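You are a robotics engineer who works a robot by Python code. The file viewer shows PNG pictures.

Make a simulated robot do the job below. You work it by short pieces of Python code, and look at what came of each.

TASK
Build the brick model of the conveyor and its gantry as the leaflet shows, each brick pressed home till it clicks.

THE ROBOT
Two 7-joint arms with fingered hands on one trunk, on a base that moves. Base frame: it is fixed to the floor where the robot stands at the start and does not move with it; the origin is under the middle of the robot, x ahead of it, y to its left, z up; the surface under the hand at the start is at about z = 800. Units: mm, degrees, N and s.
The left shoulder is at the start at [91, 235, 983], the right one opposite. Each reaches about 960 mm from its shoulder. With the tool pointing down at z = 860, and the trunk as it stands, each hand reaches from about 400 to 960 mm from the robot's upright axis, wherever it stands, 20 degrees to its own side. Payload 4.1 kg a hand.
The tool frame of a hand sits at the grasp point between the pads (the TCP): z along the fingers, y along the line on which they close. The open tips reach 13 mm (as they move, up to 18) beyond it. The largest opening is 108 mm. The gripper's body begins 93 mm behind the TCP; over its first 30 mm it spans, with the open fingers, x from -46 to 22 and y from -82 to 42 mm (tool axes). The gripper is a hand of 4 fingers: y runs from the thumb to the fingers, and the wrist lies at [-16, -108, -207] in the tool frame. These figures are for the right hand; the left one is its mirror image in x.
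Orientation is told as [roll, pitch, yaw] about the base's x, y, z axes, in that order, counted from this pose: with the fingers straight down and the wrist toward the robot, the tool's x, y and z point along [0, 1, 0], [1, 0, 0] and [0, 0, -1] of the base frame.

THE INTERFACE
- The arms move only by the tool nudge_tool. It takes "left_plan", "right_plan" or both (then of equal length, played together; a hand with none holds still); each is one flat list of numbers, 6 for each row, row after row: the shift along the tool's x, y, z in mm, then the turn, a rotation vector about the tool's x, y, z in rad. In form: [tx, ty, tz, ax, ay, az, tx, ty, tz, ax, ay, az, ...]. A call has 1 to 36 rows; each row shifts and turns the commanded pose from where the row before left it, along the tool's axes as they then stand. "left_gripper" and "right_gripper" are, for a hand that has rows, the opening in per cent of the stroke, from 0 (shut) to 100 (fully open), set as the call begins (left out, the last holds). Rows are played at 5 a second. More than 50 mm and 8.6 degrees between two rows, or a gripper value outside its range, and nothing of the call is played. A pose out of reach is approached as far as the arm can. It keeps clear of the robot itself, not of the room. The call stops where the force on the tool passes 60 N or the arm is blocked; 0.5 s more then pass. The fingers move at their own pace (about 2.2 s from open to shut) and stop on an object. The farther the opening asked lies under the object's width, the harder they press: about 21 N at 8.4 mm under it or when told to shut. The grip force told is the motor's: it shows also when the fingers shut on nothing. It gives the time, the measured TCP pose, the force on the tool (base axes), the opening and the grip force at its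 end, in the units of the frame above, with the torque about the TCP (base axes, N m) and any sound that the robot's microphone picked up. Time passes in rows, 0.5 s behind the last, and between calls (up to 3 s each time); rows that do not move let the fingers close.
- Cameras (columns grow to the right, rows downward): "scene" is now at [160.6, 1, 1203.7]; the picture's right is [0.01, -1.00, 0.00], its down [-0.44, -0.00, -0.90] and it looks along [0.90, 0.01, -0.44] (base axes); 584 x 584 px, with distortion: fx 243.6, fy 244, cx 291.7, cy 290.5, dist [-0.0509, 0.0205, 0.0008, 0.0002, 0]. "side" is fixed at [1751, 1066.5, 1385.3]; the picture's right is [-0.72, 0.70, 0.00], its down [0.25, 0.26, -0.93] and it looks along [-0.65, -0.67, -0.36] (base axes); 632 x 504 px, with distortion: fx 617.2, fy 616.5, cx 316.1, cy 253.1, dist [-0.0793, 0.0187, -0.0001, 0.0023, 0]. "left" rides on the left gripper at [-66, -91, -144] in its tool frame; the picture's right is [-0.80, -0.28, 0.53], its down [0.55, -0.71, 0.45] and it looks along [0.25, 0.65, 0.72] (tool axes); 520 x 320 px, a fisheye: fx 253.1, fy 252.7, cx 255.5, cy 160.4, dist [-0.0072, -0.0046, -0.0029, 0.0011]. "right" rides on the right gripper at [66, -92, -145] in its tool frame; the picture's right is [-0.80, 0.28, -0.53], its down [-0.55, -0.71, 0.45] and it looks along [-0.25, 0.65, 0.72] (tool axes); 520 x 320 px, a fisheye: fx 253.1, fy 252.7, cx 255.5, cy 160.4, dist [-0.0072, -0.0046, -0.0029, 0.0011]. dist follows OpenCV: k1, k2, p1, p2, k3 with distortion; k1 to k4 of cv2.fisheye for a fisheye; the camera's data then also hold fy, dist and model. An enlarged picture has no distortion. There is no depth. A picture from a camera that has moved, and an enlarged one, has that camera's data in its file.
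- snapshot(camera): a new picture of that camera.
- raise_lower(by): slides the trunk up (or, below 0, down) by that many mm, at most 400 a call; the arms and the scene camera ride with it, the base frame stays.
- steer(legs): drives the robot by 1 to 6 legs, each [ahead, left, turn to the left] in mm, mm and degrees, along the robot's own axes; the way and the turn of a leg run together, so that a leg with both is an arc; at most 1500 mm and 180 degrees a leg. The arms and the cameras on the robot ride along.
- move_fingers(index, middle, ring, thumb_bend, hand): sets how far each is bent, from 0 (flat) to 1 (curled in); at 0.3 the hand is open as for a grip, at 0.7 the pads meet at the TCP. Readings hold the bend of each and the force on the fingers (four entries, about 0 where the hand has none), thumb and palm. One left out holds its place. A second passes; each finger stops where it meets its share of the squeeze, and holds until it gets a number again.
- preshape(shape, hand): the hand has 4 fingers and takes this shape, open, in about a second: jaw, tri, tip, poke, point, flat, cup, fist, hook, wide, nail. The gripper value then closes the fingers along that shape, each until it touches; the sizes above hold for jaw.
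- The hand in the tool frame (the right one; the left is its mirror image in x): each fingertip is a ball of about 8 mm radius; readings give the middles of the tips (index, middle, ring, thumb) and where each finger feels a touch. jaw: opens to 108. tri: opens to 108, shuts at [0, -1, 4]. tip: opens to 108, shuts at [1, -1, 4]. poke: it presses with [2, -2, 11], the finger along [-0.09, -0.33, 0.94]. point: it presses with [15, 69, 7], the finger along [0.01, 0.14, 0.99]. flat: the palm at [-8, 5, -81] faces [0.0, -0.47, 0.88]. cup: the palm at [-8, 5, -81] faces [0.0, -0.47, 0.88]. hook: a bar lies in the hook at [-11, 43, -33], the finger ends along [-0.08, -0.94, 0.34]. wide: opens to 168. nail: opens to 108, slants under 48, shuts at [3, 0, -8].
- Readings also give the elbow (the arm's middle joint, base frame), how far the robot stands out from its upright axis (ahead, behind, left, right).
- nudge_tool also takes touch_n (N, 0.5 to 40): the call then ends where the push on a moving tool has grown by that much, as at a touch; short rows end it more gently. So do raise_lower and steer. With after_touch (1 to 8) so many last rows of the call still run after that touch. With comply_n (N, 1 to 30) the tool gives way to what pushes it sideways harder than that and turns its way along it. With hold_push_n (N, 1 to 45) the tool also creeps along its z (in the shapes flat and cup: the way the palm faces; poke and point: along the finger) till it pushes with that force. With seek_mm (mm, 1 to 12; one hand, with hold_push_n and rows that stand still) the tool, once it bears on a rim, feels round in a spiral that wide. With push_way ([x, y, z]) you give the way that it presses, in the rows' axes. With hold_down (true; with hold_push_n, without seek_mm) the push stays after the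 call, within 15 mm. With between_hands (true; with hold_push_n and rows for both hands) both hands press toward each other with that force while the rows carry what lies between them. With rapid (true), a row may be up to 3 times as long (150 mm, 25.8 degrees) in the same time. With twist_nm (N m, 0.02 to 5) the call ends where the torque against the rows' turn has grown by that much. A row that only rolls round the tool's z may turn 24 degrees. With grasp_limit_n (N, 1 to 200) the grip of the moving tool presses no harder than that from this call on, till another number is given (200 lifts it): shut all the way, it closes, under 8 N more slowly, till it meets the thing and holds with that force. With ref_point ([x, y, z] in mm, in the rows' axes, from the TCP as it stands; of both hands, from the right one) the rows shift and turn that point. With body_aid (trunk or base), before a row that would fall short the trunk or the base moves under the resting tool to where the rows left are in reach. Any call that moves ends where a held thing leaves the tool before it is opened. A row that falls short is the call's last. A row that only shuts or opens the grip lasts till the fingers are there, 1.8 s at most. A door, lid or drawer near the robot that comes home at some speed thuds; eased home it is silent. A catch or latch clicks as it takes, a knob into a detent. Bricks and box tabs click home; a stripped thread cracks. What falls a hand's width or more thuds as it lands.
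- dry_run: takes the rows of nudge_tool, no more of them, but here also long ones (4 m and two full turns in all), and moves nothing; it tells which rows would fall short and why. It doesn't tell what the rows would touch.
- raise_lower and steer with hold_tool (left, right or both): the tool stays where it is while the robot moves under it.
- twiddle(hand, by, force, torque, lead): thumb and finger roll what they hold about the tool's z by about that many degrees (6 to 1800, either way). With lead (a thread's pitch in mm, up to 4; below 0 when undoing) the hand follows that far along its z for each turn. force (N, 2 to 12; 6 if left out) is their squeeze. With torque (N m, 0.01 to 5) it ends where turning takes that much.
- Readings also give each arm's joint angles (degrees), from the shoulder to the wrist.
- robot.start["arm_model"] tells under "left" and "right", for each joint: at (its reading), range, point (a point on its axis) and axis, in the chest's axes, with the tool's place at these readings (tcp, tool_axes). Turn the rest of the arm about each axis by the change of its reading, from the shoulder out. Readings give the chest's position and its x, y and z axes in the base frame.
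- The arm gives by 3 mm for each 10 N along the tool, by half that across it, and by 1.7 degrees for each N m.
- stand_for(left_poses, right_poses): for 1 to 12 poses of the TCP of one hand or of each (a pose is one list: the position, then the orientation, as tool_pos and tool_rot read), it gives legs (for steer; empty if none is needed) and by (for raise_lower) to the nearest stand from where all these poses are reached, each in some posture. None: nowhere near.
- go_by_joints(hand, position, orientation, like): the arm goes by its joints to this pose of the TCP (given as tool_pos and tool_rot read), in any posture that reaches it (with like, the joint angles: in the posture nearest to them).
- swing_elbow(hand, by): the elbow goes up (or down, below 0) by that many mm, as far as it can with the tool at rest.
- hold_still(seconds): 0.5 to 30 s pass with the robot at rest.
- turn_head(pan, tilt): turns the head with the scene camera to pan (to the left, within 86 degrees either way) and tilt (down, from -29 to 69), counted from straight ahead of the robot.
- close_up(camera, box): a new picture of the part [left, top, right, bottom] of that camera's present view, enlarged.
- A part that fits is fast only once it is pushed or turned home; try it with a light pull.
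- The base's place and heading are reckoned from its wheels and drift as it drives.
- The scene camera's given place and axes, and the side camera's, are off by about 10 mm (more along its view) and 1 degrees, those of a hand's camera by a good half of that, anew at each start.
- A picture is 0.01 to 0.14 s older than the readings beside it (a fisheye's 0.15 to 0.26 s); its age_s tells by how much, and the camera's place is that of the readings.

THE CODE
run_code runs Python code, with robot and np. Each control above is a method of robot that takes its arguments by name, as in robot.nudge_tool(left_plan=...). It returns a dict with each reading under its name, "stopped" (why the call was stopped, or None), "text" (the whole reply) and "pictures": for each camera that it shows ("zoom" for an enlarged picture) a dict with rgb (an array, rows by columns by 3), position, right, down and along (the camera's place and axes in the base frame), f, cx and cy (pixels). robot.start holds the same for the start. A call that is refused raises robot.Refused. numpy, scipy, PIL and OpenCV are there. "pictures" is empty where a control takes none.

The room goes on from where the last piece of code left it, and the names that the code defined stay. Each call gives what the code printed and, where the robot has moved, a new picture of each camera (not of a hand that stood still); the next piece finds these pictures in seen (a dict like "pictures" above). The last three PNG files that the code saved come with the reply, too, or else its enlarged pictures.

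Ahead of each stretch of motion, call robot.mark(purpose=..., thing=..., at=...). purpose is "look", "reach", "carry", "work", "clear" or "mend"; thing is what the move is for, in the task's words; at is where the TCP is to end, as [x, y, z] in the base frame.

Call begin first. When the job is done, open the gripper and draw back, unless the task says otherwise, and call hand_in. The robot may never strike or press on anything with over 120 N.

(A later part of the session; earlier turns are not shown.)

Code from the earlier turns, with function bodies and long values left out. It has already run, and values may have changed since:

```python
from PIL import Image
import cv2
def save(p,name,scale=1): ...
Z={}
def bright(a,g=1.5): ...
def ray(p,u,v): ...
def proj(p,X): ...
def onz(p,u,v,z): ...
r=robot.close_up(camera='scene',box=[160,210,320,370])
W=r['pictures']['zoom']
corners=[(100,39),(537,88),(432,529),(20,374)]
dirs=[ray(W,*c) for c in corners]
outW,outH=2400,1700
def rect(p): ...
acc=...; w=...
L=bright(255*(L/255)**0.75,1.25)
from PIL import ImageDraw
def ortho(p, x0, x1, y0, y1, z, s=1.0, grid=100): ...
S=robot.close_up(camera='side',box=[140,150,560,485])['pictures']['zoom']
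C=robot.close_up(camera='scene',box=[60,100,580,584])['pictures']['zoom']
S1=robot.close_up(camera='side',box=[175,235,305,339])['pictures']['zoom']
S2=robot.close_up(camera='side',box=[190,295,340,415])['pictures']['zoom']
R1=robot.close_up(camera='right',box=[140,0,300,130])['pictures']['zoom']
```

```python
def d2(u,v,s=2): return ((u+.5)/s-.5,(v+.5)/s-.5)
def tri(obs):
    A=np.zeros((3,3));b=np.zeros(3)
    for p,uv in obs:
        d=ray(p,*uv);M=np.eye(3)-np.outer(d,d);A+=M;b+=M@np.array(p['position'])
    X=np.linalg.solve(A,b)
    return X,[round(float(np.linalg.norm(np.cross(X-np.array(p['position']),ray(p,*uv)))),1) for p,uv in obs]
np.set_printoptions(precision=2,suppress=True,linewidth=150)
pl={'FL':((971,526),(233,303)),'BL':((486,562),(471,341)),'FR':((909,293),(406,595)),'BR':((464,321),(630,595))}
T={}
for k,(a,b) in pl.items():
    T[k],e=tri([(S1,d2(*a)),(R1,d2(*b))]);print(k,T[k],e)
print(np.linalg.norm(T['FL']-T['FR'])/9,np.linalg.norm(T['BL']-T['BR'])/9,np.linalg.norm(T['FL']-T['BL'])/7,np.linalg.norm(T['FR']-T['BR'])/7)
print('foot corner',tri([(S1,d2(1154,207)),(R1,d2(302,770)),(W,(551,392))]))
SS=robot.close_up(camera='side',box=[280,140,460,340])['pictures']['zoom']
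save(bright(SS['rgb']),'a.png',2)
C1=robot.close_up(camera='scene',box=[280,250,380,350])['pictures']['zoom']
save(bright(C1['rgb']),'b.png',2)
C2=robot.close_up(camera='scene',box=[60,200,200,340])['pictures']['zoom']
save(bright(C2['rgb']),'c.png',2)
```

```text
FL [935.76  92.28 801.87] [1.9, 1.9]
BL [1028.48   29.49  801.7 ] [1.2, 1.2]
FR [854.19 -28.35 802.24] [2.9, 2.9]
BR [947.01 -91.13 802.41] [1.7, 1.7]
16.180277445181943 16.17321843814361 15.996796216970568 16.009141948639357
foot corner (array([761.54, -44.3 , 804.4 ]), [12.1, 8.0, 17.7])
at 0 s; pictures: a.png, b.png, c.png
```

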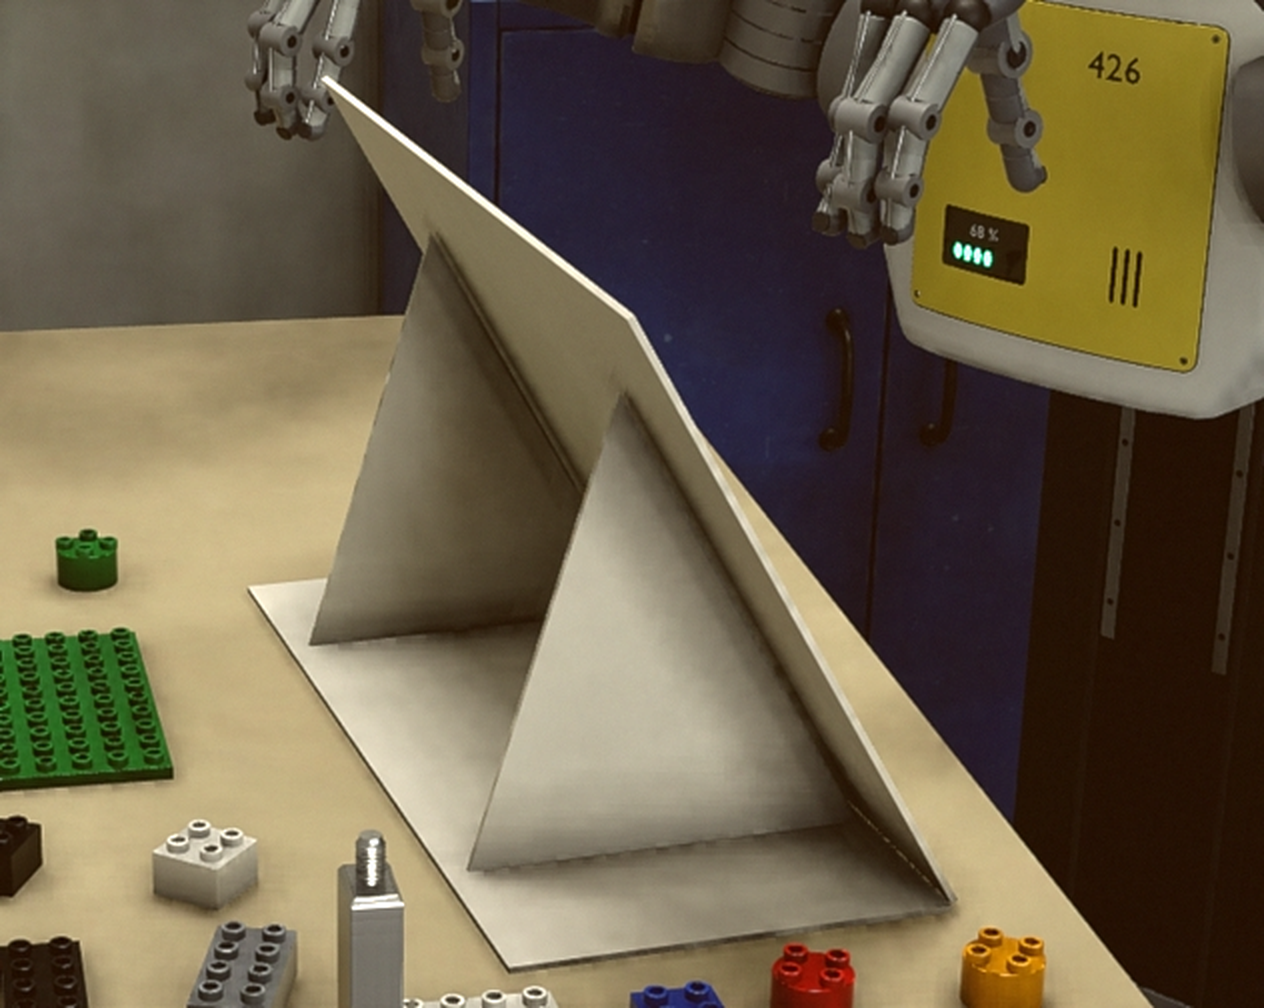

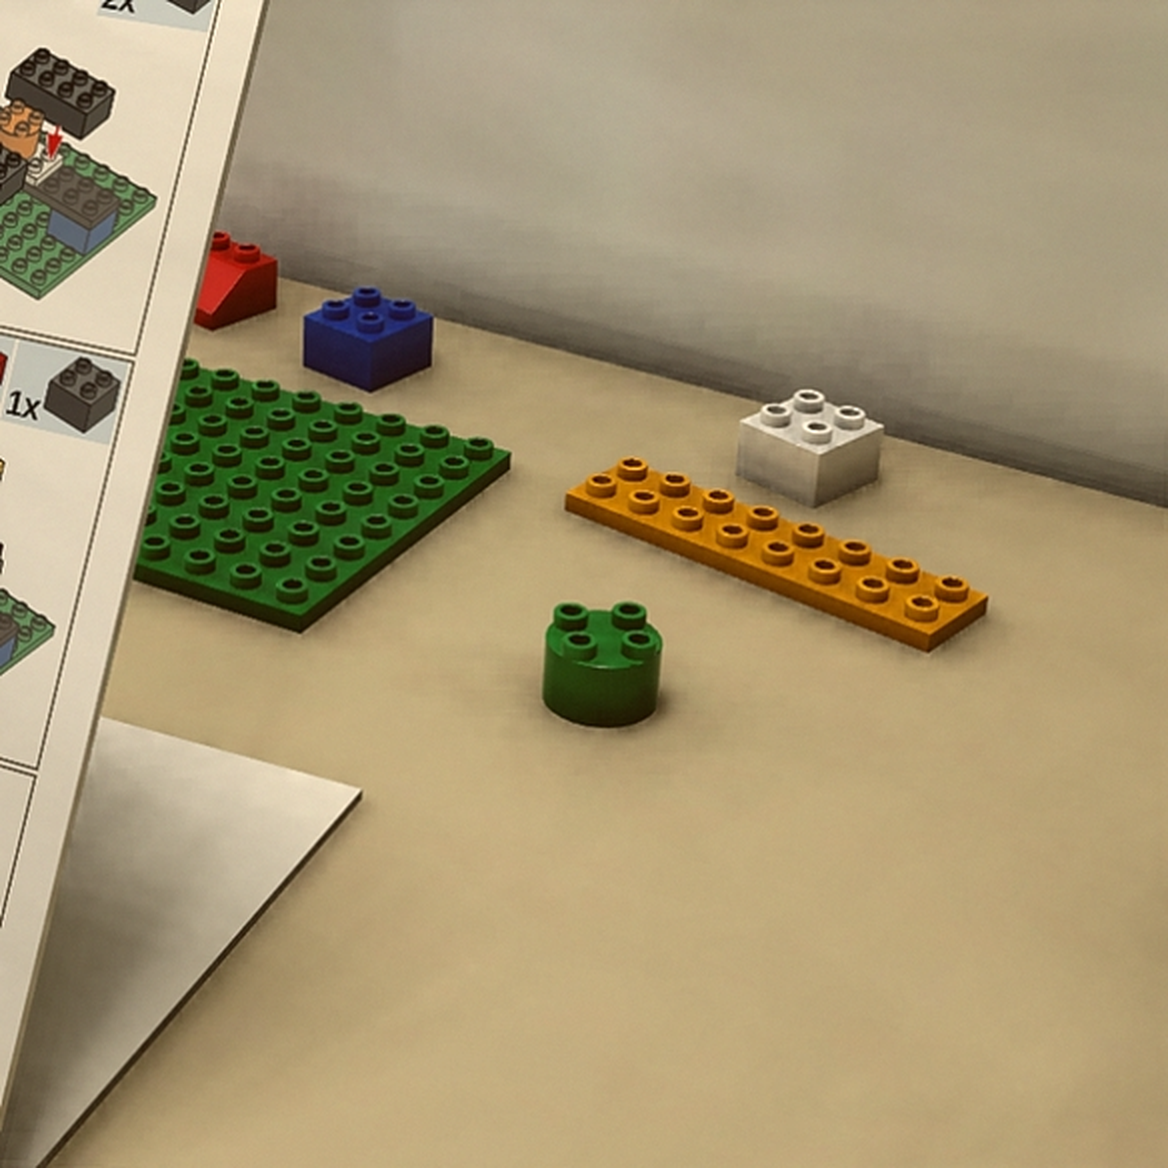

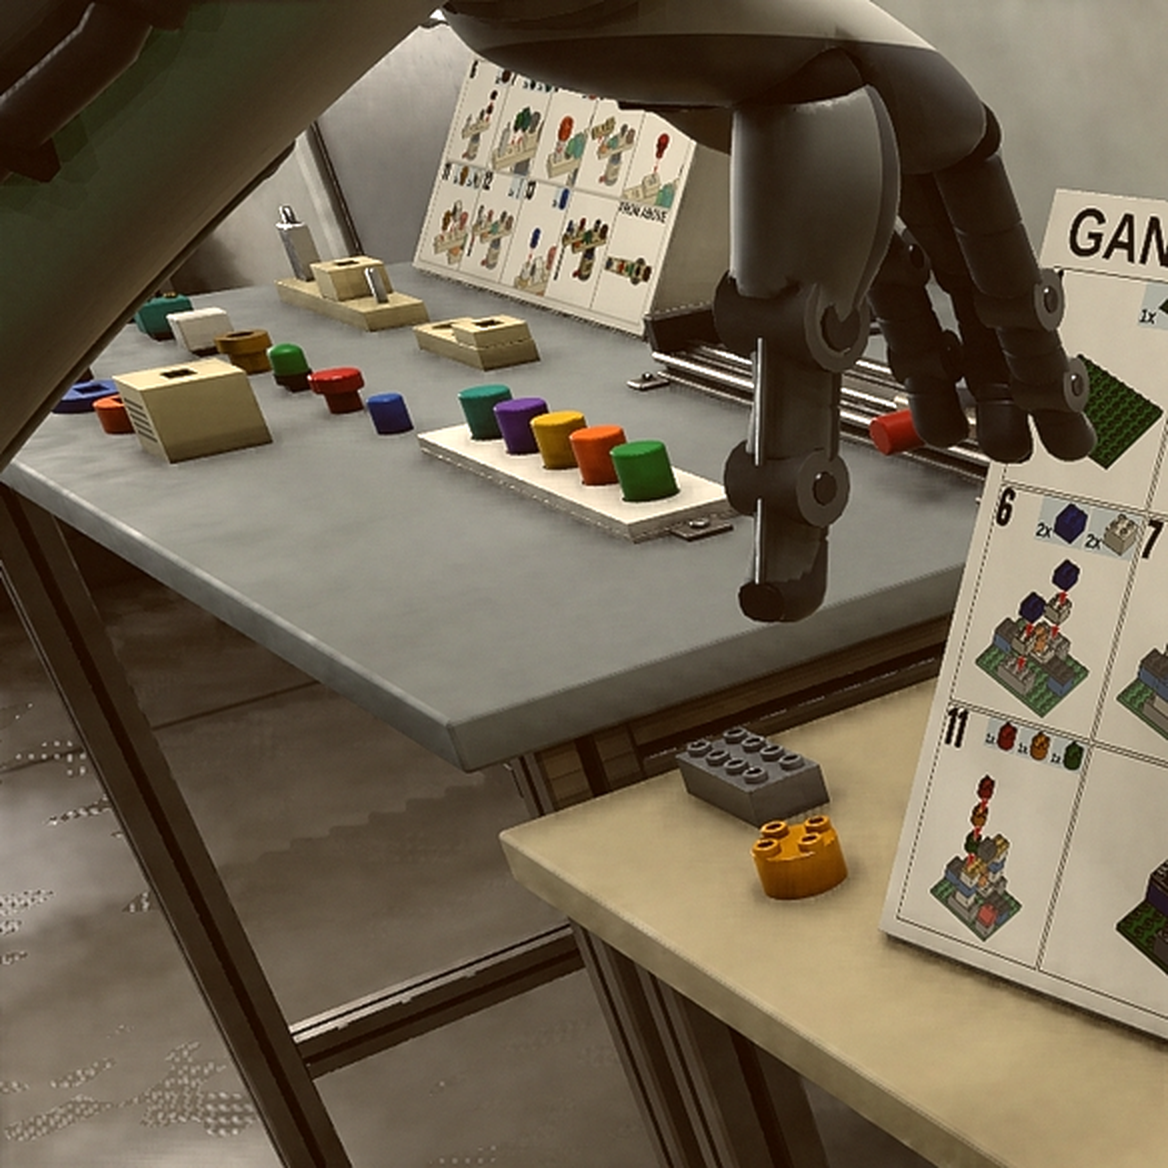

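```python
from scipy.optimize import least_squares
from scipy.spatial.transform import Rotation as Rot
L1=robot.close_up(camera='left',box=[150,0,470,230])['pictures']['zoom']
def camR(p):
    M=np.stack([p['right'],p['down'],p['along']],1); U,_,Vt=np.linalg.svd(M); return U@Vt
def corr(p,c):
    R=camR(p); R2=R@Rot.from_rotvec(c[3:6]).as_matrix()
    q=dict(p); q['position']=np.array(p['position'])+R@c[:3]; q['right'],q['down'],q['along']=R2.T; return q
obs=[ # name, cam, pic, uv
('TR','scene',W,(537,88)),('TR','side',SS,d2(327,79)),('TR','left',L1,(419,21)),
('TL','scene',W,(100,39)),('TL','side',SS,d2(631,317)),('TL','left',L1,(13,249)),
('bL','scene',W,(20,374)),('bL','side',SS,d2(955,900)),('bL','left',L1,(103,408)),
('bR','scene',W,(432,529)),('bR','left',L1,(408,393)),
('fR','scene',C1,d2(362,792)),('fR','side',SS,d2(248,589)),('fR','right',R1,d2(302,770)),
('FR','scene',C1,d2(292,588)),('BR','scene',C1,d2(479,443)),
('y1','side',S1,d2(404,257)),('y2','side',S1,d2(466,257)),('y3','side',S1,d2(469,102)),('y4','side',S1,d2(526,102)),
('y1','right',R1,d2(707,682)),('y2','right',R1,d2(677,679)),('y3','right',R1,d2(807,898)),('y4','right',R1,d2(778,899)),
('y1','scene',C1,d2(632,464)),('y2','scene',C1,d2(601,482)),('y3','scene',C1,d2(952,583)),('y4','scene',C1,d2(921,603)),
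('g1','scene',C2,d2(819,822)),('g1','side',SS,d2(992,934)),
]
obs=obs[:-2]
for k,(a,b) in pl.items(): obs+=[(k,'side',S1,d2(*a)),(k,'right',R1,d2(*b))]
names=sorted({o[0] for o in obs});cams=['scene','side','left','right']
X0=np.array([tri([(o[2],o[3]) for o in obs if o[0]==n])[0] for n in names])
def res(x):
    c=dict(zip(cams,x[:24].reshape(4,6)));P=dict(zip(names,x[24:].reshape(-1,3)));r=[]
    for n,cam,p,uv in obs: r+=list((proj(corr(p,c[cam]),P[n])[0]-uv)/(1.5 if n in('TR','TL','bL','bR') else 0.6))
    for k in cams:
        s=1 if k in('scene','side') else .6
        r+=list(c[k][:3]/(7*s))+list(c[k][3:]/(0.012*s))
    for a,b,d in [('FL','FR',144),('BL','BR',144),('FL','BL',112),('FR','BR',112),('y1','y3',112),('y2','y4',112)]: r.append((np.linalg.norm(P[a]-P[b])-d)/.5)
    for a in ['FR','BL','BR','y1','y2','y3','y4']: r.append((P[a][2]-P['FL'][2])/.2)
    r+=[(P['TR'][2]-P['TL'][2])/1,(P['bR'][2]-P['bL'][2])/1,(P['fR'][2]-P['FL'][2]+9)/1,(P['bR'][2]-P['fR'][2])/2]
    return np.array(r)
sol=least_squares(res,np.r_[np.zeros(24),X0.ravel()],x_scale='jac')
CC=dict(zip(cams,sol.x[:24].reshape(4,6)));P=dict(zip(names,sol.x[24:].reshape(-1,3)))
print(sol.cost,len(sol.fun))
for k in cams: print(k,CC[k][:3],np.degrees(CC[k][3:]))
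for n in names: print(n,P[n])
zt=P['FL'][2]-10.9;print('table',zt)
P['fL']=onz(corr(SS,CC['side']),*d2(510,969),zt+2)
Cc=corr(C,CC['scene']);Sc=corr(S,CC['side'])
print(P['fL'], 'table corner',onz(corr(C2,CC['scene']),*d2(500,833),zt))
save(ortho(Sc,200,1400,-500,900,zt,0.8),'a.png');save(ortho(Cc,200,1400,-500,900,zt,0.8),'b.png')
save(bright(robot.close_up(camera='side',box=[330,40,632,400])['pictures']['zoom']['rgb']),'c.png',1.6)
```

```text
23.678776546143546 113
scene [-0.11  5.04 -9.99] [-0.47 -0.53  0.42]
side [-3.47 -7.83  4.15] [ 0.04 -0.32 -0.32]
left [5.62 2.64 1.5 ] [-0.07  0.69 -0.69]
right [-0.39 -9.49  1.1 ] [0.27 0.73 0.09]
BL [1038.24   28.44  812.5 ]
BR [958.13 -91.53 812.62]
FL [944.93  90.1  812.51]
FR [864.63 -29.43 812.42]
TL [ 928.78  347.04 1067.85]
TR [ 731.77  -24.96 1067.29]
bL [793.45 415.99 807.78]
bR [597.16  44.29 807.57]
fR [768.22 -44.22 804.47]
y1 [ 943.46 -138.19  812.42]
y2 [ 931.78 -127.07  812.35]
y3 [ 865.19 -218.49  812.6 ]
y4 [ 853.79 -207.35  812.56]
table 801.6097746467964
[961.52 325.75 803.61] table corner [886.46 632.2  801.61]
at 0 s; pictures: a.png, b.png, c.png
```

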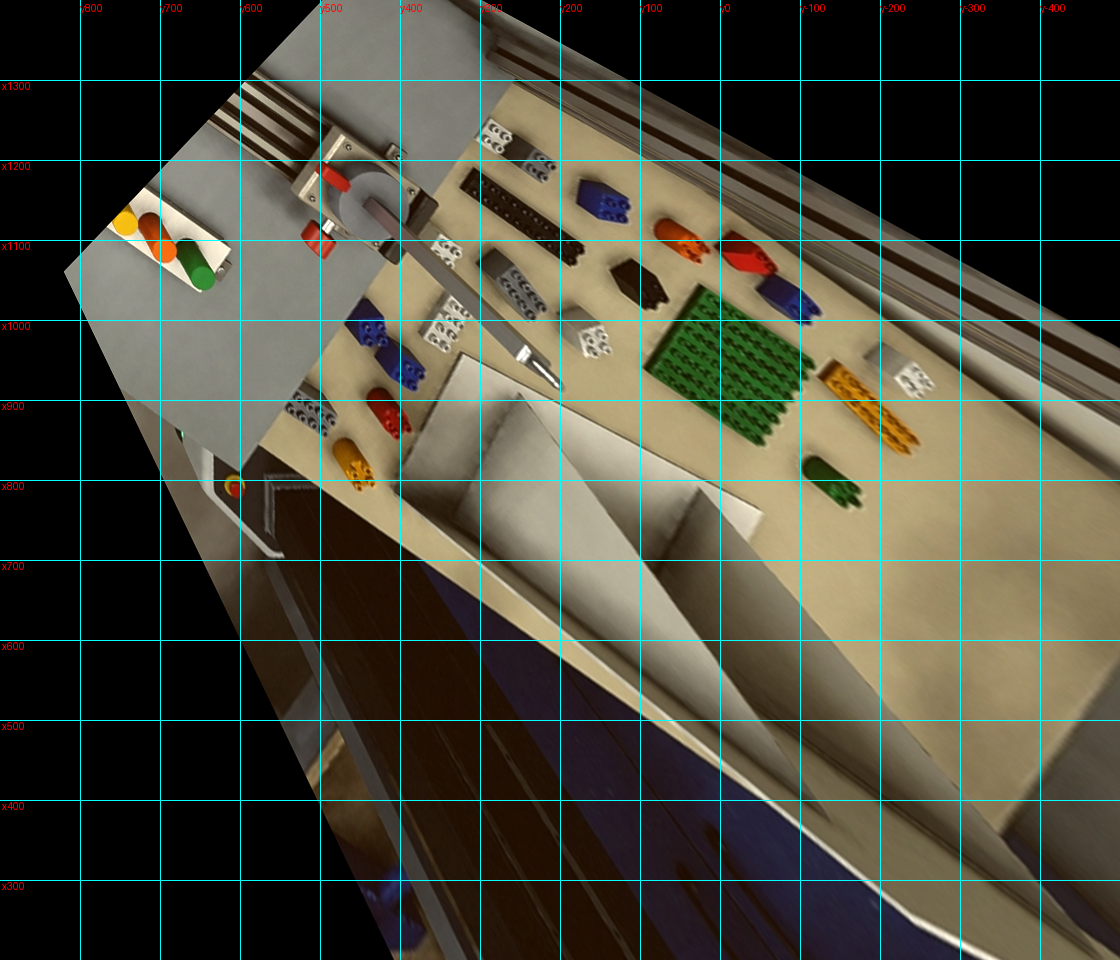

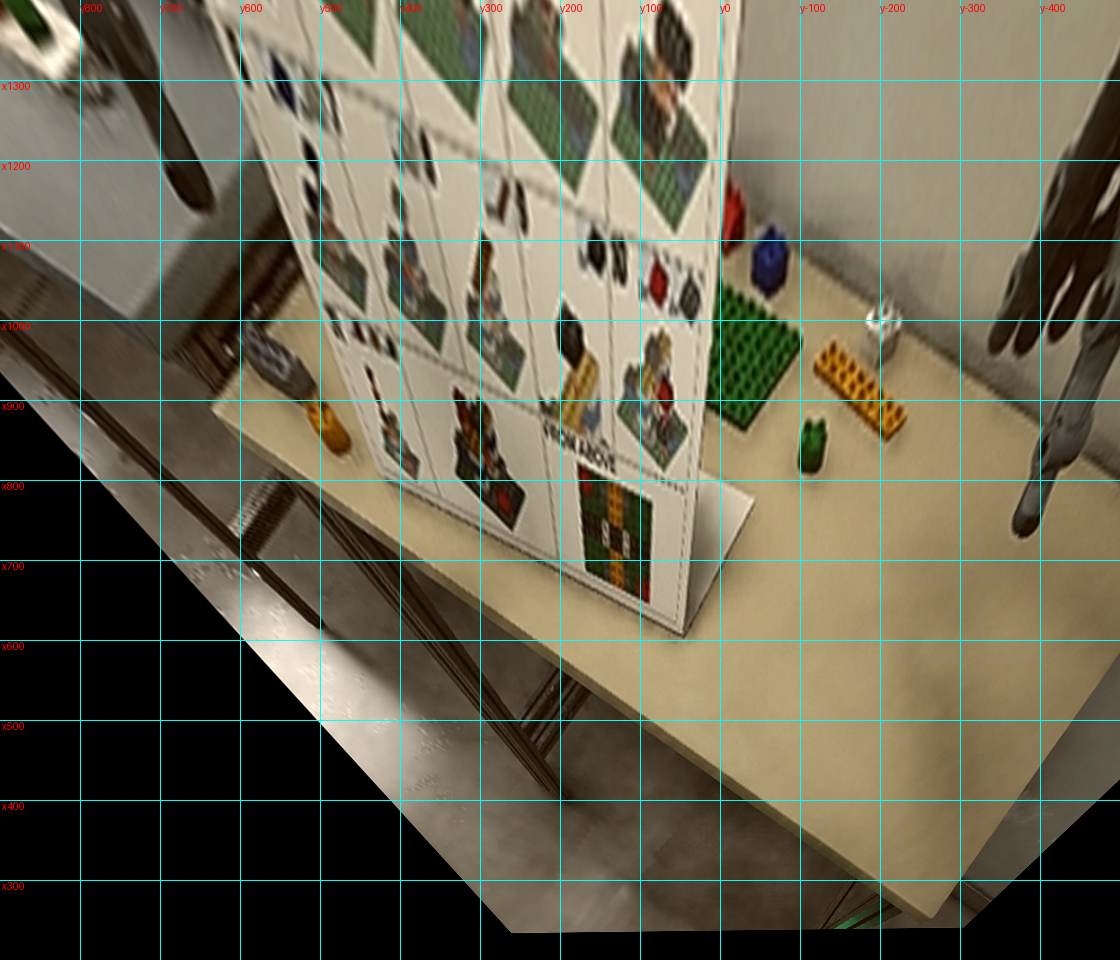

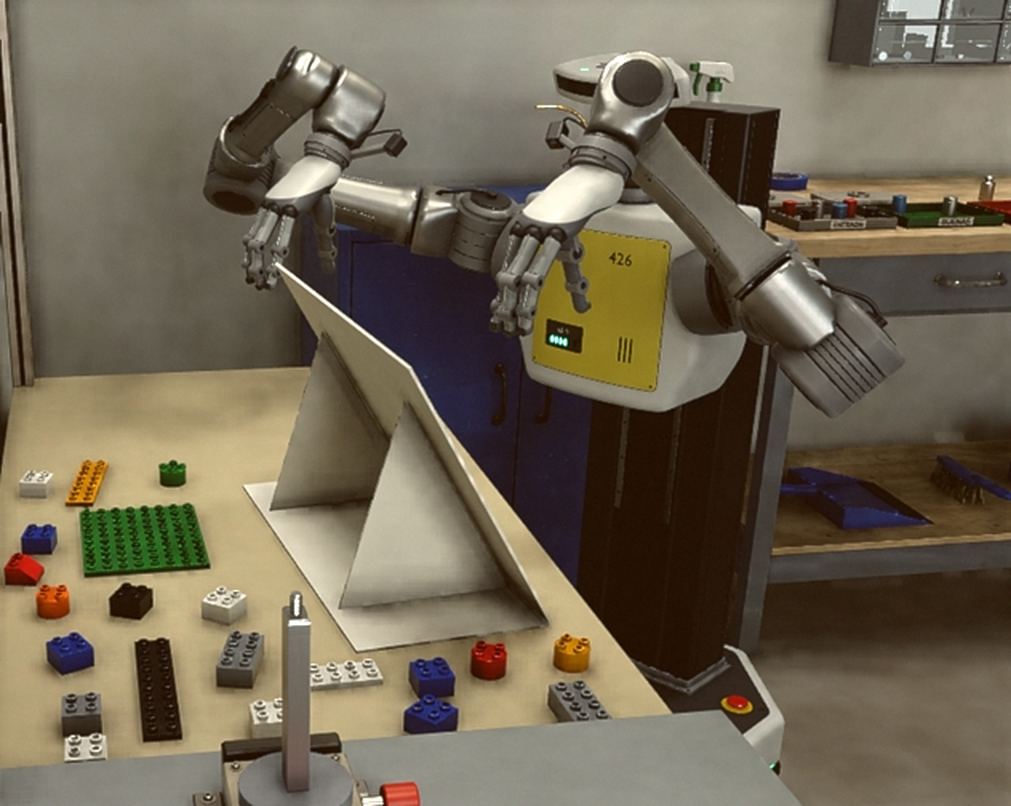

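```python
lib=r'''
import numpy as np, cv2
from PIL import Image, ImageDraw
from scipy.spatial.transform import Rotation as Rot
from scipy.optimize import least_squares, minimize
from scipy.ndimage import map_coordinates
G=dict(sr=4.7,hr=3.0,sh=4.4,gap=0.1)
KINDS={'b22':(2,2,19.2,'box'),'b24':(4,2,19.2,'box'),'r22':(2,2,19.2,'round'),'s22':(2,2,19.2,'slope'),
 'p24':(4,2,6.4,'box'),'p28':(8,2,6.4,'box'),'p210':(10,2,6.4,'box'),'base':(10,8,6.4,'box')}
def studs(kind):
    nx,ny,h,t=KINDS[kind]
    s=[((i-(nx-1)/2)*16,(j-(ny-1)/2)*16) for i in range(nx) for j in range(ny)]
    if t=='slope': s=[q for q in s if q[1]>0]
    return np.array(s)
def Rz(a): return Rot.from_euler('z',a,degrees=True).as_matrix()
def mkT(p,R):
    T=np.eye(4);T[:3,:3]=R;T[:3,3]=p;return T
def pose4(x,y,z,yaw): return mkT([x,y,z],Rz(yaw))
def ap(T,P): return np.asarray(P,float)@T[:3,:3].T+T[:3,3]
def blocked(kind,P,c,shr=0.25):
    # are points P (part frame) hidden from c by the part?
    nx,ny,h,t=KINDS[kind];D=c-P;D=D/np.linalg.norm(D,axis=1,keepdims=True)
    out=np.zeros(len(P),bool);S=studs(kind)
    def cyl(cx,cy,r,z0,z1):
        ox=P[:,0]-cx;oy=P[:,1]-cy;a=D[:,0]**2+D[:,1]**2+1e-12;b=ox*D[:,0]+oy*D[:,1];cc=ox**2+oy**2-r*r
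        q=b*b-a*cc;ok=q>0;q=np.sqrt(np.maximum(q,0));t0=(-b-q)/a;t1=(-b+q)/a
        za=(z0-P[:,2])/D[:,2];zb=(z1-P[:,2])/D[:,2]
        lo=np.maximum(np.maximum(t0,np.minimum(za,zb)),0);hi=np.minimum(t1,np.maximum(za,zb))
        return ok&(hi>lo)
    if t=='round': out|=cyl(0,0,16-G['gap']-shr,shr,h-shr)
    else:
        pl=[([1,0,0],nx*8-G['gap']),([-1,0,0],nx*8-G['gap']),([0,1,0],ny*8-G['gap']),([0,-1,0],ny*8-G['gap']),([0,0,1],h),([0,0,-1],0)]
        if t=='slope':
            n=np.array([0,-(h-G.get('lip',6.4)),16.]);n/=np.linalg.norm(n);pl.append((n,n[2]*h))
        lo=np.zeros(len(P));hi=np.full(len(P),1e9)
        for n,d in pl:
            n=np.array(n,float);den=D@n;num=d-shr-P@n;den=np.where(abs(den)<1e-9,1e-9,den);tt=num/den
            hi=np.where(den>0,np.minimum(hi,tt),hi);lo=np.where(den<0,np.maximum(lo,tt),lo)
        out|=hi>lo
    for sx,sy in S: out|=cyl(sx,sy,G['sr']-shr,h-1,h+G['sh']-shr)
    return out
def edges(kind,c,step=1.0):
    nx,ny,h,t=KINDS[kind];a=nx*8-G['gap'];b=ny*8-G['gap'];Ps=[];Ts=[];Ws=[]
    def seg(p,q,w=1):
        p=np.array(p,float);q=np.array(q,float);L=np.linalg.norm(q-p);n=max(2,int(L/step));s=(np.arange(n)+.5)/n
        Ps.append(p+np.outer(s,q-p));Ts.append(np.tile((q-p)/L,(n,1)));Ws.append(np.full(n,w))
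    def circ(x,y,z,r,w=1):
        n=int(2*np.pi*r/step);th=np.arange(n)*2*np.pi/n
        Ps.append(np.c_[x+r*np.cos(th),y+r*np.sin(th),np.full(n,z)]);Ts.append(np.c_[-np.sin(th),np.cos(th),0*th]);Ws.append(np.full(n,w))
    def sil(x,y,r,z0,z1):
        d=np.array([c[0]-x,c[1]-y]);d/=np.linalg.norm(d)
        for s in(1,-1): seg([x-s*d[1]*r,y+s*d[0]*r,z0],[x-s*d[1]*r,y+s*d[0]*r,z1])
    if t=='round': circ(0,0,0,a);circ(0,0,h,a);sil(0,0,a,0,h)
    elif t=='box':
        q=[(a,b),(-a,b),(-a,-b),(a,-b)]
        for i in range(4):
            for z in(0,h): seg([*q[i],z],[*q[(i+1)%4],z])
            seg([*q[i],0],[*q[i],h])
    else:
        prof=[(-b,0),(b,0),(b,h),(0,h),(-b,G.get('lip',6.4))]
        for i in range(5):
            seg([-a,*prof[i]],[a,*prof[i]])
            for x in(a,-a): seg([x,*prof[i]],[x,*prof[(i+1)%5]])
    for x,y in studs(kind):
        circ(x,y,h+G['sh'],G['sr']);circ(x,y,h+G['sh'],G['hr']);circ(x,y,h,G['sr'],.5);sil(x,y,G['sr'],h,h+G['sh'])
    P=np.vstack(Ps);T=np.vstack(Ts);W=np.concatenate(Ws);v=~blocked(kind,P,c)
    return P[v],T[v],W[v]
def proj(p,X):
    X=np.atleast_2d(X)-np.array(p['position']);z=X@np.array(p['along'])
    return np.stack([p['cx']+p['f']*(X@np.array(p['right']))/z,p['cy']+p['f']*(X@np.array(p['down']))/z],-1)
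def grads(p,sig):
    key=('g',round(sig,2))
    if key not in p:
        im=np.sqrt(np.asarray(p['rgb']).astype(np.float32)+4)*10
        im=cv2.GaussianBlur(im,(0,0),sig)
        p[key]=(cv2.Sobel(im,cv2.CV_32F,1,0,ksize=3)/8*sig,cv2.Sobel(im,cv2.CV_32F,0,1,ksize=3)/8*sig)
    return p[key]
def samp(im,uv):
    n=len(uv);m=int(np.ceil(n/1000))*1000;q=np.full((m,2),-10,np.float32);q[:n]=uv;q=q.reshape(-1,1000,2)
    x0=np.floor(q);fr=q-x0;g=lambda dx,dy:cv2.remap(im,x0[...,0]+dx,x0[...,1]+dy,cv2.INTER_NEAREST)
    fx=fr[...,:1];fy=fr[...,1:]
    r=(g(0,0)*(1-fx)+g(1,0)*fx)*(1-fy)+(g(0,1)*(1-fx)+g(1,1)*fx)*fy
    return r.reshape(m,-1)[:n]
def visible(p,kind,T,occ=(),mask=None,step=1.0):
    c=ap(np.linalg.inv(T),p['position']);P,Tn,W=edges(kind,c,step);Pw=ap(T,P);ok=np.ones(len(P),bool)
    for k2,T2 in occ:
        Ti=np.linalg.inv(T2);ok&=~blocked(k2,ap(Ti,Pw),ap(Ti,p['position']),shr=0.15)
    uv=proj(p,Pw);H,Wd=p['rgb'].shape[:2];ok&=(uv[:,0]>3)&(uv[:,1]>3)&(uv[:,0]<Wd-4)&(uv[:,1]<H-4)
    if mask is None: mask=p.get('mask')
    if mask is not None:
        ij=np.clip(np.round(uv).astype(int),0,[Wd-1,H-1]);ok&=~mask[ij[:,1],ij[:,0]]
    return P[ok],Tn[ok],W[ok]
def score(p,E,T,sig,sat=4.):
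    P,Tn,W=E
    if len(P)==0: return 0.
    Pw=ap(T,P);uv=proj(p,Pw);t=proj(p,Pw+Tn@T[:3,:3].T*.3)-uv;t/=np.linalg.norm(t,axis=1,keepdims=True)+1e-9
    gx,gy=grads(p,sig);gx=samp(gx,uv);gy=samp(gy,uv)
    n=np.linalg.norm(gx*t[:,1:]-gy*t[:,:1],axis=1);a=np.linalg.norm(gx*t[:,:1]+gy*t[:,1:],axis=1)
    return float((W*(n/(n+sat)-0.6*a/(a+sat))).sum())
def pxmm(p,X): return p['f']/((np.array(X)-p['position'])@np.array(p['along']))
def delta(T,d):
    # d: world shift xyz, yaw, then tilts about the part's x,y (degrees), about the part's middle
    d=np.r_[d,np.zeros(6-len(d))];Q=T.copy()
    Q[:3,:3]=Rz(d[3])@T[:3,:3]@Rot.from_rotvec(np.radians([d[4],d[5],0])).as_matrix();Q[:3,3]+=d[:3];return Q
def fit(ps,kind,T0,free=(0,1,3),rng=4,yrng=10,occ=(),prior=None,ystep=5,gstep=1.0):
    if isinstance(ps,dict): ps=[ps]
    T=T0.copy();n=max(KINDS[kind][:2]);ys=2/n
    def tot(Es,Q,mm): return sum(score(p,E,Q,max(1.0,round(mm*pxmm(p,T0[:3,3])*2)/2)) for p,E in zip(ps,Es))/max(1,sum(E[2].sum() for E in Es))
    if rng>0:
        best=(-9,None)
        for yw in np.arange(-yrng,yrng+.01,ystep*ys if yrng else 1):
            Es=[visible(p,kind,delta(T0,[0,0,0,yw]),occ,step=2.0) for p in ps]
            for dx in np.arange(-rng,rng+.01,gstep):
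                for dy in np.arange(-rng,rng+.01,gstep):
                    Q=delta(T0,[dx,dy,0,yw]);s=tot(Es,Q,.5)
                    if s>best[0]: best=(s,Q)
        T=best[1]
    sc=np.array([1,1,1,3*ys,3,3*ys])[list(free)]
    for mm,st in((.45,.7),(.2,.25)):
        Es=[visible(p,kind,T,occ,step=.7) for p in ps]
        def full(x):
            d=np.zeros(6);d[list(free)]=x*sc;return delta(T,d)
        f=lambda x:-tot(Es,full(x),mm)+(prior(full(x)) if prior else 0)
        k=len(free);r=minimize(f,np.zeros(k),method='Nelder-Mead',options=dict(initial_simplex=np.vstack([np.zeros(k),np.eye(k)*st]),xatol=.01,fatol=1e-5))
        T=full(r.x)
    return T,-r.fun
def yawof(T): return float(np.degrees(np.arctan2(T[1,0],T[0,0])))
def overlay(p,items,name,s=2,g=1.5,occ=True,crop=None):
    a=np.asarray(p['rgb']).astype(float);a=np.clip(255*(a/255)**.8*g*.85,0,255)
    if p.get('mask') is not None: a[p['mask']]=a[p['mask']]*.8+np.array([30,0,30])
    im=Image.fromarray(a.astype(np.uint8));im=im.resize((int(im.width*s),int(im.height*s)),Image.LANCZOS);d=ImageDraw.Draw(im)
    for i,(k,T) in enumerate(items):
        P,_,_=visible(p,k,T,[it for j,it in enumerate(items) if j!=i] if occ else (),step=1.)
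        if len(P)==0: continue
        for u,v in (proj(p,ap(T,P))+.5)*s-.5: d.ellipse([u-.8,v-.8,u+.8,v+.8],fill=(0,255,255) if i%2==0 else (255,0,255))
    if crop: im=im.crop(crop)
    if name: im.save(name)
    return im
'''
open('lib.py','w').write(lib);exec(lib)
import time
S1c=corr(S1,CC['side']);S2c=corr(S2,CC['side'])
S3=robot.close_up(camera='side',box=[310,300,470,428])['pictures']['zoom'];S3c=corr(S3,CC['side'])
def init(p,kind,a,b,mode):
    h=KINDS[kind][2]+4.4
    A=onz(p,*d2(*a),zt+h);B=onz(p,*d2(*b),zt+h);c=(A+B)/2;ang=np.degrees(np.arctan2(*(B-A)[1::-1]))
    nx,ny=KINDS[kind][:2]
    return pose4(c[0],c[1],zt,ang-np.degrees(np.arctan2(ny-1,nx-1)))
parts={}
t0=time.time()
spec={'white1':('b22',S1c,(203,174),(281,154)),'blue1':('b22',S1c,(213,415),(293,387)),'green':('r22',S1c,(800,120),(885,120)),
'orange':('r22',S1c,(270,690),(356,655)),'black':('b22',S1c,(609,679),(709,657)),'white2':('b22',S1c,(1018,697),(1122,684)),
'blue2':('b22',S2c,(170,266),(263,277)),'grey':('b22',S2c,(223,521),(298,478)),'white3':('b22',S2c,(236,686),(317,635)),
'white4':('b22',S2c,(950,550),(1014,502)),'greyL1':('b24',S2c,(882,348),(851,245)),'blackP':('p210',S2c,(605,589),(497,272)),
'yellowP':('p28',S1c,(466,257),(469,102)),'base':('base',S1c,(971,526),(464,321))}
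for n,(k,p,a,b) in spec.items():
    T0=init(p,k,a,b,0);Tn,s=fit(p,k,T0,rng=0);parts[n]=[k,Tn];print(n,T0[:2,3],round(yawof(T0),1),Tn[:2,3],round(yawof(Tn),1),round(s,2))
print(time.time()-t0)
overlay(S1c,list(parts.values()),'a.png');overlay(S2c,list(parts.values()),'b.png');overlay(S3c,[],'c.png')
```

```text
white1 [ 954.7  -193.86] 130.5 [ 953.03 -196.72] 129.9 0.44
blue1 [1040.67  -60.69] 137.4 [1039.82  -62.31] 134.9 0.51
green [ 819.57 -111.06] 91.7 [ 817.2 -113.9] 91.1 0.49
orange [1114.02   71.4 ] 138.8 [1113.42   70.23] 137.1 0.52
black [1058.66  120.84] 119.3 [1057.62  119.48] 118.8 0.47
white2 [1001.5   190.02] 107.4 [1000.19  188.57] 106.7 0.49
blue2 [1160.55  165.62] 78.1 [1159.69  164.57] 79.6 0.52
grey [1212.87  256.45] 144.2 [1212.25  255.63] 145.0 0.54
white3 [1247.29  310.21] 145.3 [1246.94  309.68] 144.2 0.46
white4 [1108.65  370.25] 147.0 [1107.82  369.54] 145.8 0.36
greyL1 [1058.99  277.84] -142.0 [1057.65  276.49] -141.9 0.5
blackP [1134.31  254.88] -125.3 [1133.76  254.36] -125.3 0.47
yellowP [ 898.41 -172.89] -134.3 [ 897.72 -174.02] -134.1 0.47
base [951.23  -1.16] -123.8 [950.58  -1.74] -123.7 0.49
1.6302342414855957
at 0 s; pictures: a.png, b.png, c.png
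```

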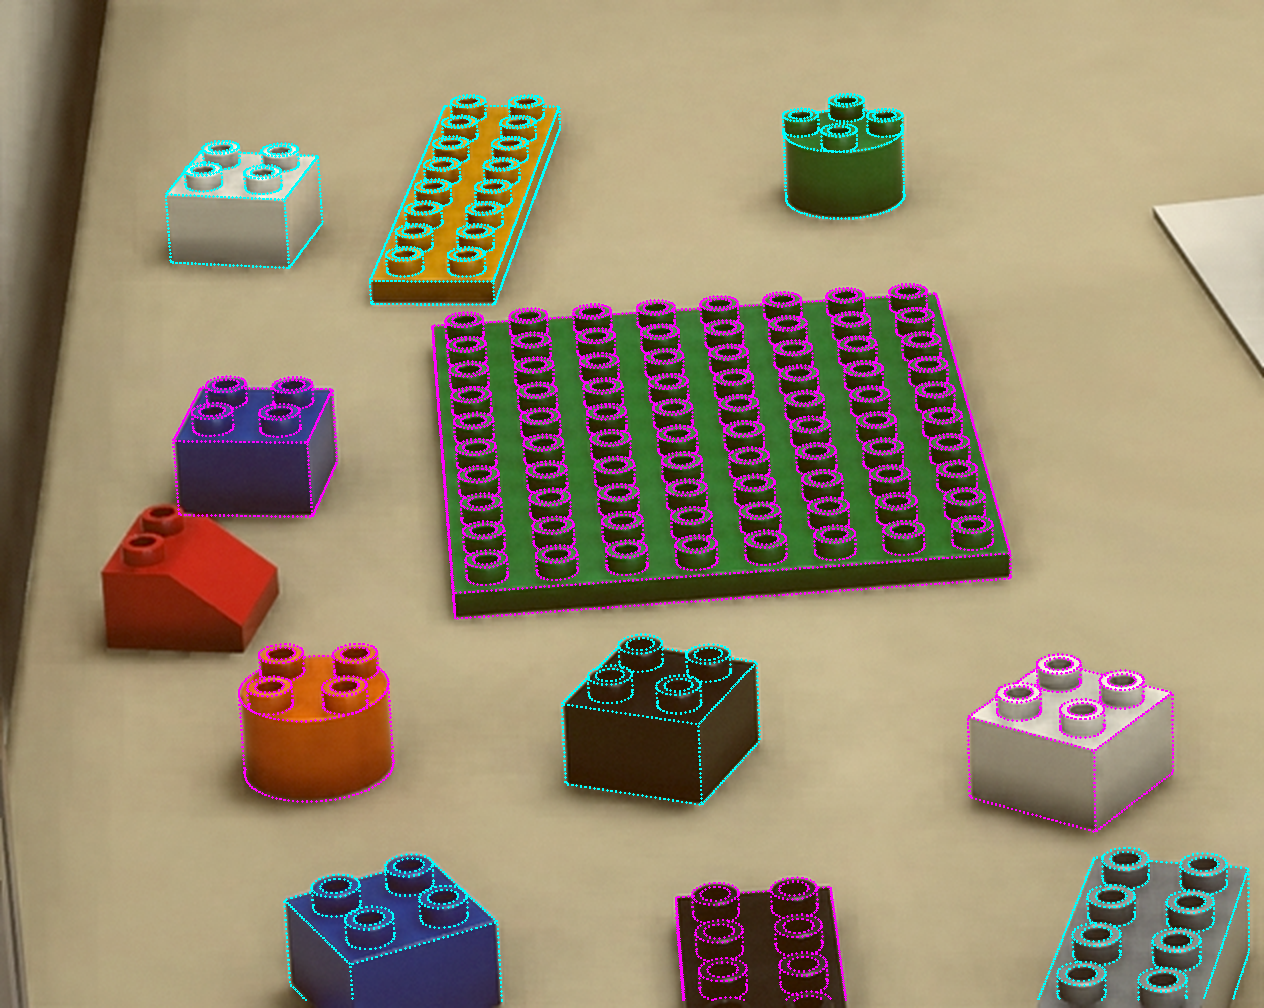

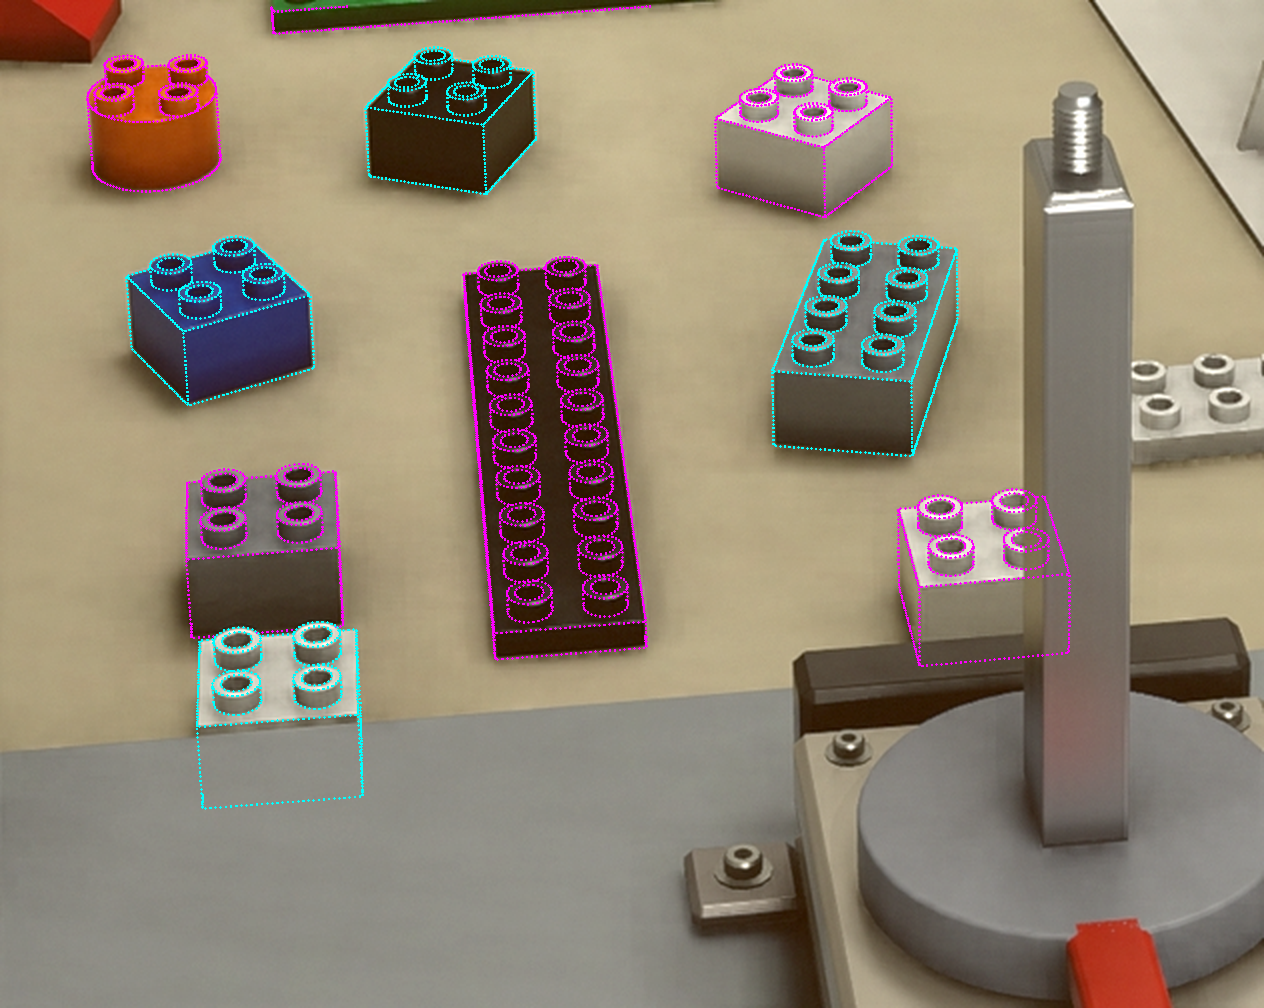

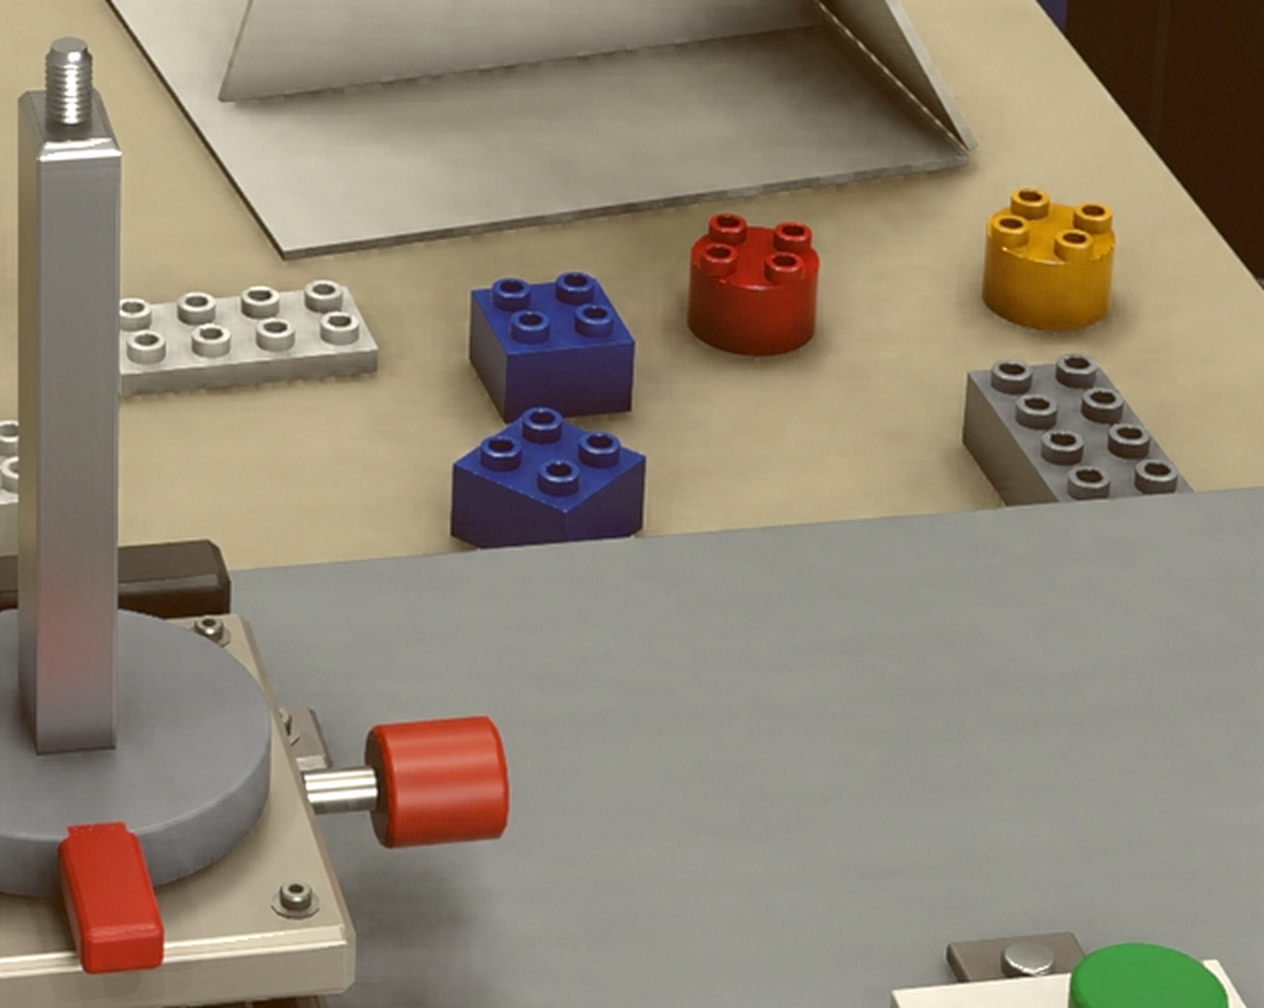

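```python
spec2={'whiteP':('p24',S3c,(146,343),(323,291)),'blue3':('b22',S3c,(530,322),(575,283)),'blue4':('b22',S3c,(499,448),(599,444)),
'red':('r22',S3c,(716,255),(792,233)),'yellow':('r22',S3c,(1009,226),(1093,213)),'greyL2':('b24',S3c,(1156,472),(1011,371))}
for n,(k,p,a,b) in spec2.items():
    T0=init(p,k,a,b,0);Tn,s=fit(p,k,T0,rng=0);parts[n]=[k,Tn];print(n,round(s,2))
A=onz(S1c,*d2(143,544),zt+23.6);B=onz(S1c,*d2(162,514),zt+23.6);yw=np.degrees(np.arctan2(*(B-A)[1::-1]))
T0=pose4(*((A+B)/2-Rz(yw)@[0,8,0])[:2],zt,yw);Tn,s=fit(S1c,'s22',T0,rng=3);parts['slope']=['s22',Tn];print(s)
TA=-35.2
def uv(X): return Rz(-TA)@np.asarray(X,float)
for n,(k,Tn) in parts.items(): print(n,k,uv(Tn[:3,3]),round((yawof(Tn)-TA+180)%360-180,1))
for n in ['TR','TL','bL','bR','fR','fL']: print(n,uv(P[n]))
S4=robot.close_up(camera='side',box=[380,330,600,504])['pictures']['zoom'];S4c=corr(S4,CC['side']);C2c=corr(C2,CC['scene'])
overlay(S4c,[],'a.png');overlay(S3c,list(parts.values()),'b.png',s=1.5);overlay(S1c,[parts['slope']],'c.png',s=1.5)
```

```text
whiteP 0.48
blue3 0.52
blue4 0.46
red 0.47
yellow 0.5
greyL2 0.44
0.5062367343267337
white1 b22 [892.16 388.61 801.61] 165.1
blue1 b22 [885.6  548.47 801.61] 170.1
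green r22 [733.43 377.99 801.61] 126.3
orange r22 [869.34 699.2  801.61] 172.3
black b22 [795.35 707.28 801.61] 154.0
white2 b22 [708.61 730.63 801.61] 141.9
blue2 b22 [852.77 802.96 801.61] 114.8
grey b22 [843.23 907.67 801.61] -179.8
white3 b22 [840.42 971.83 801.61] 179.4
white4 b22 [692.23 940.55 801.61] -179.0
greyL1 b24 [704.88 835.6  801.61] -106.7
blackP p210 [779.83 861.39 801.61] -90.1
yellowP p28 [833.88 375.27 801.61] -98.9
base base [777.76 546.52 801.61] -88.5
whiteP p24 [619.03 864.98 801.61] -177.6
blue3 b22 [546.97 891.52 801.61] -177.6
blue4 b22 [563.78 955.74 801.61] 130.4
red r22 [490.51 870.34 801.61] 156.2
yellow r22 [414.26 868.71 801.61] 143.8
greyL2 b24 [440.23 962.64 801.61] -88.6
slope s22 [898.77 620.92 801.61] -102.8
TR [ 612.35  401.42 1067.29]
TL [ 558.9   818.96 1067.85]
bL [408.57 797.3  807.78]
bR [462.44 380.41 807.57]
fR [653.24 406.69 804.47]
fL [597.92 820.44 803.61]
at 0 s; pictures: a.png, b.png, c.png
```

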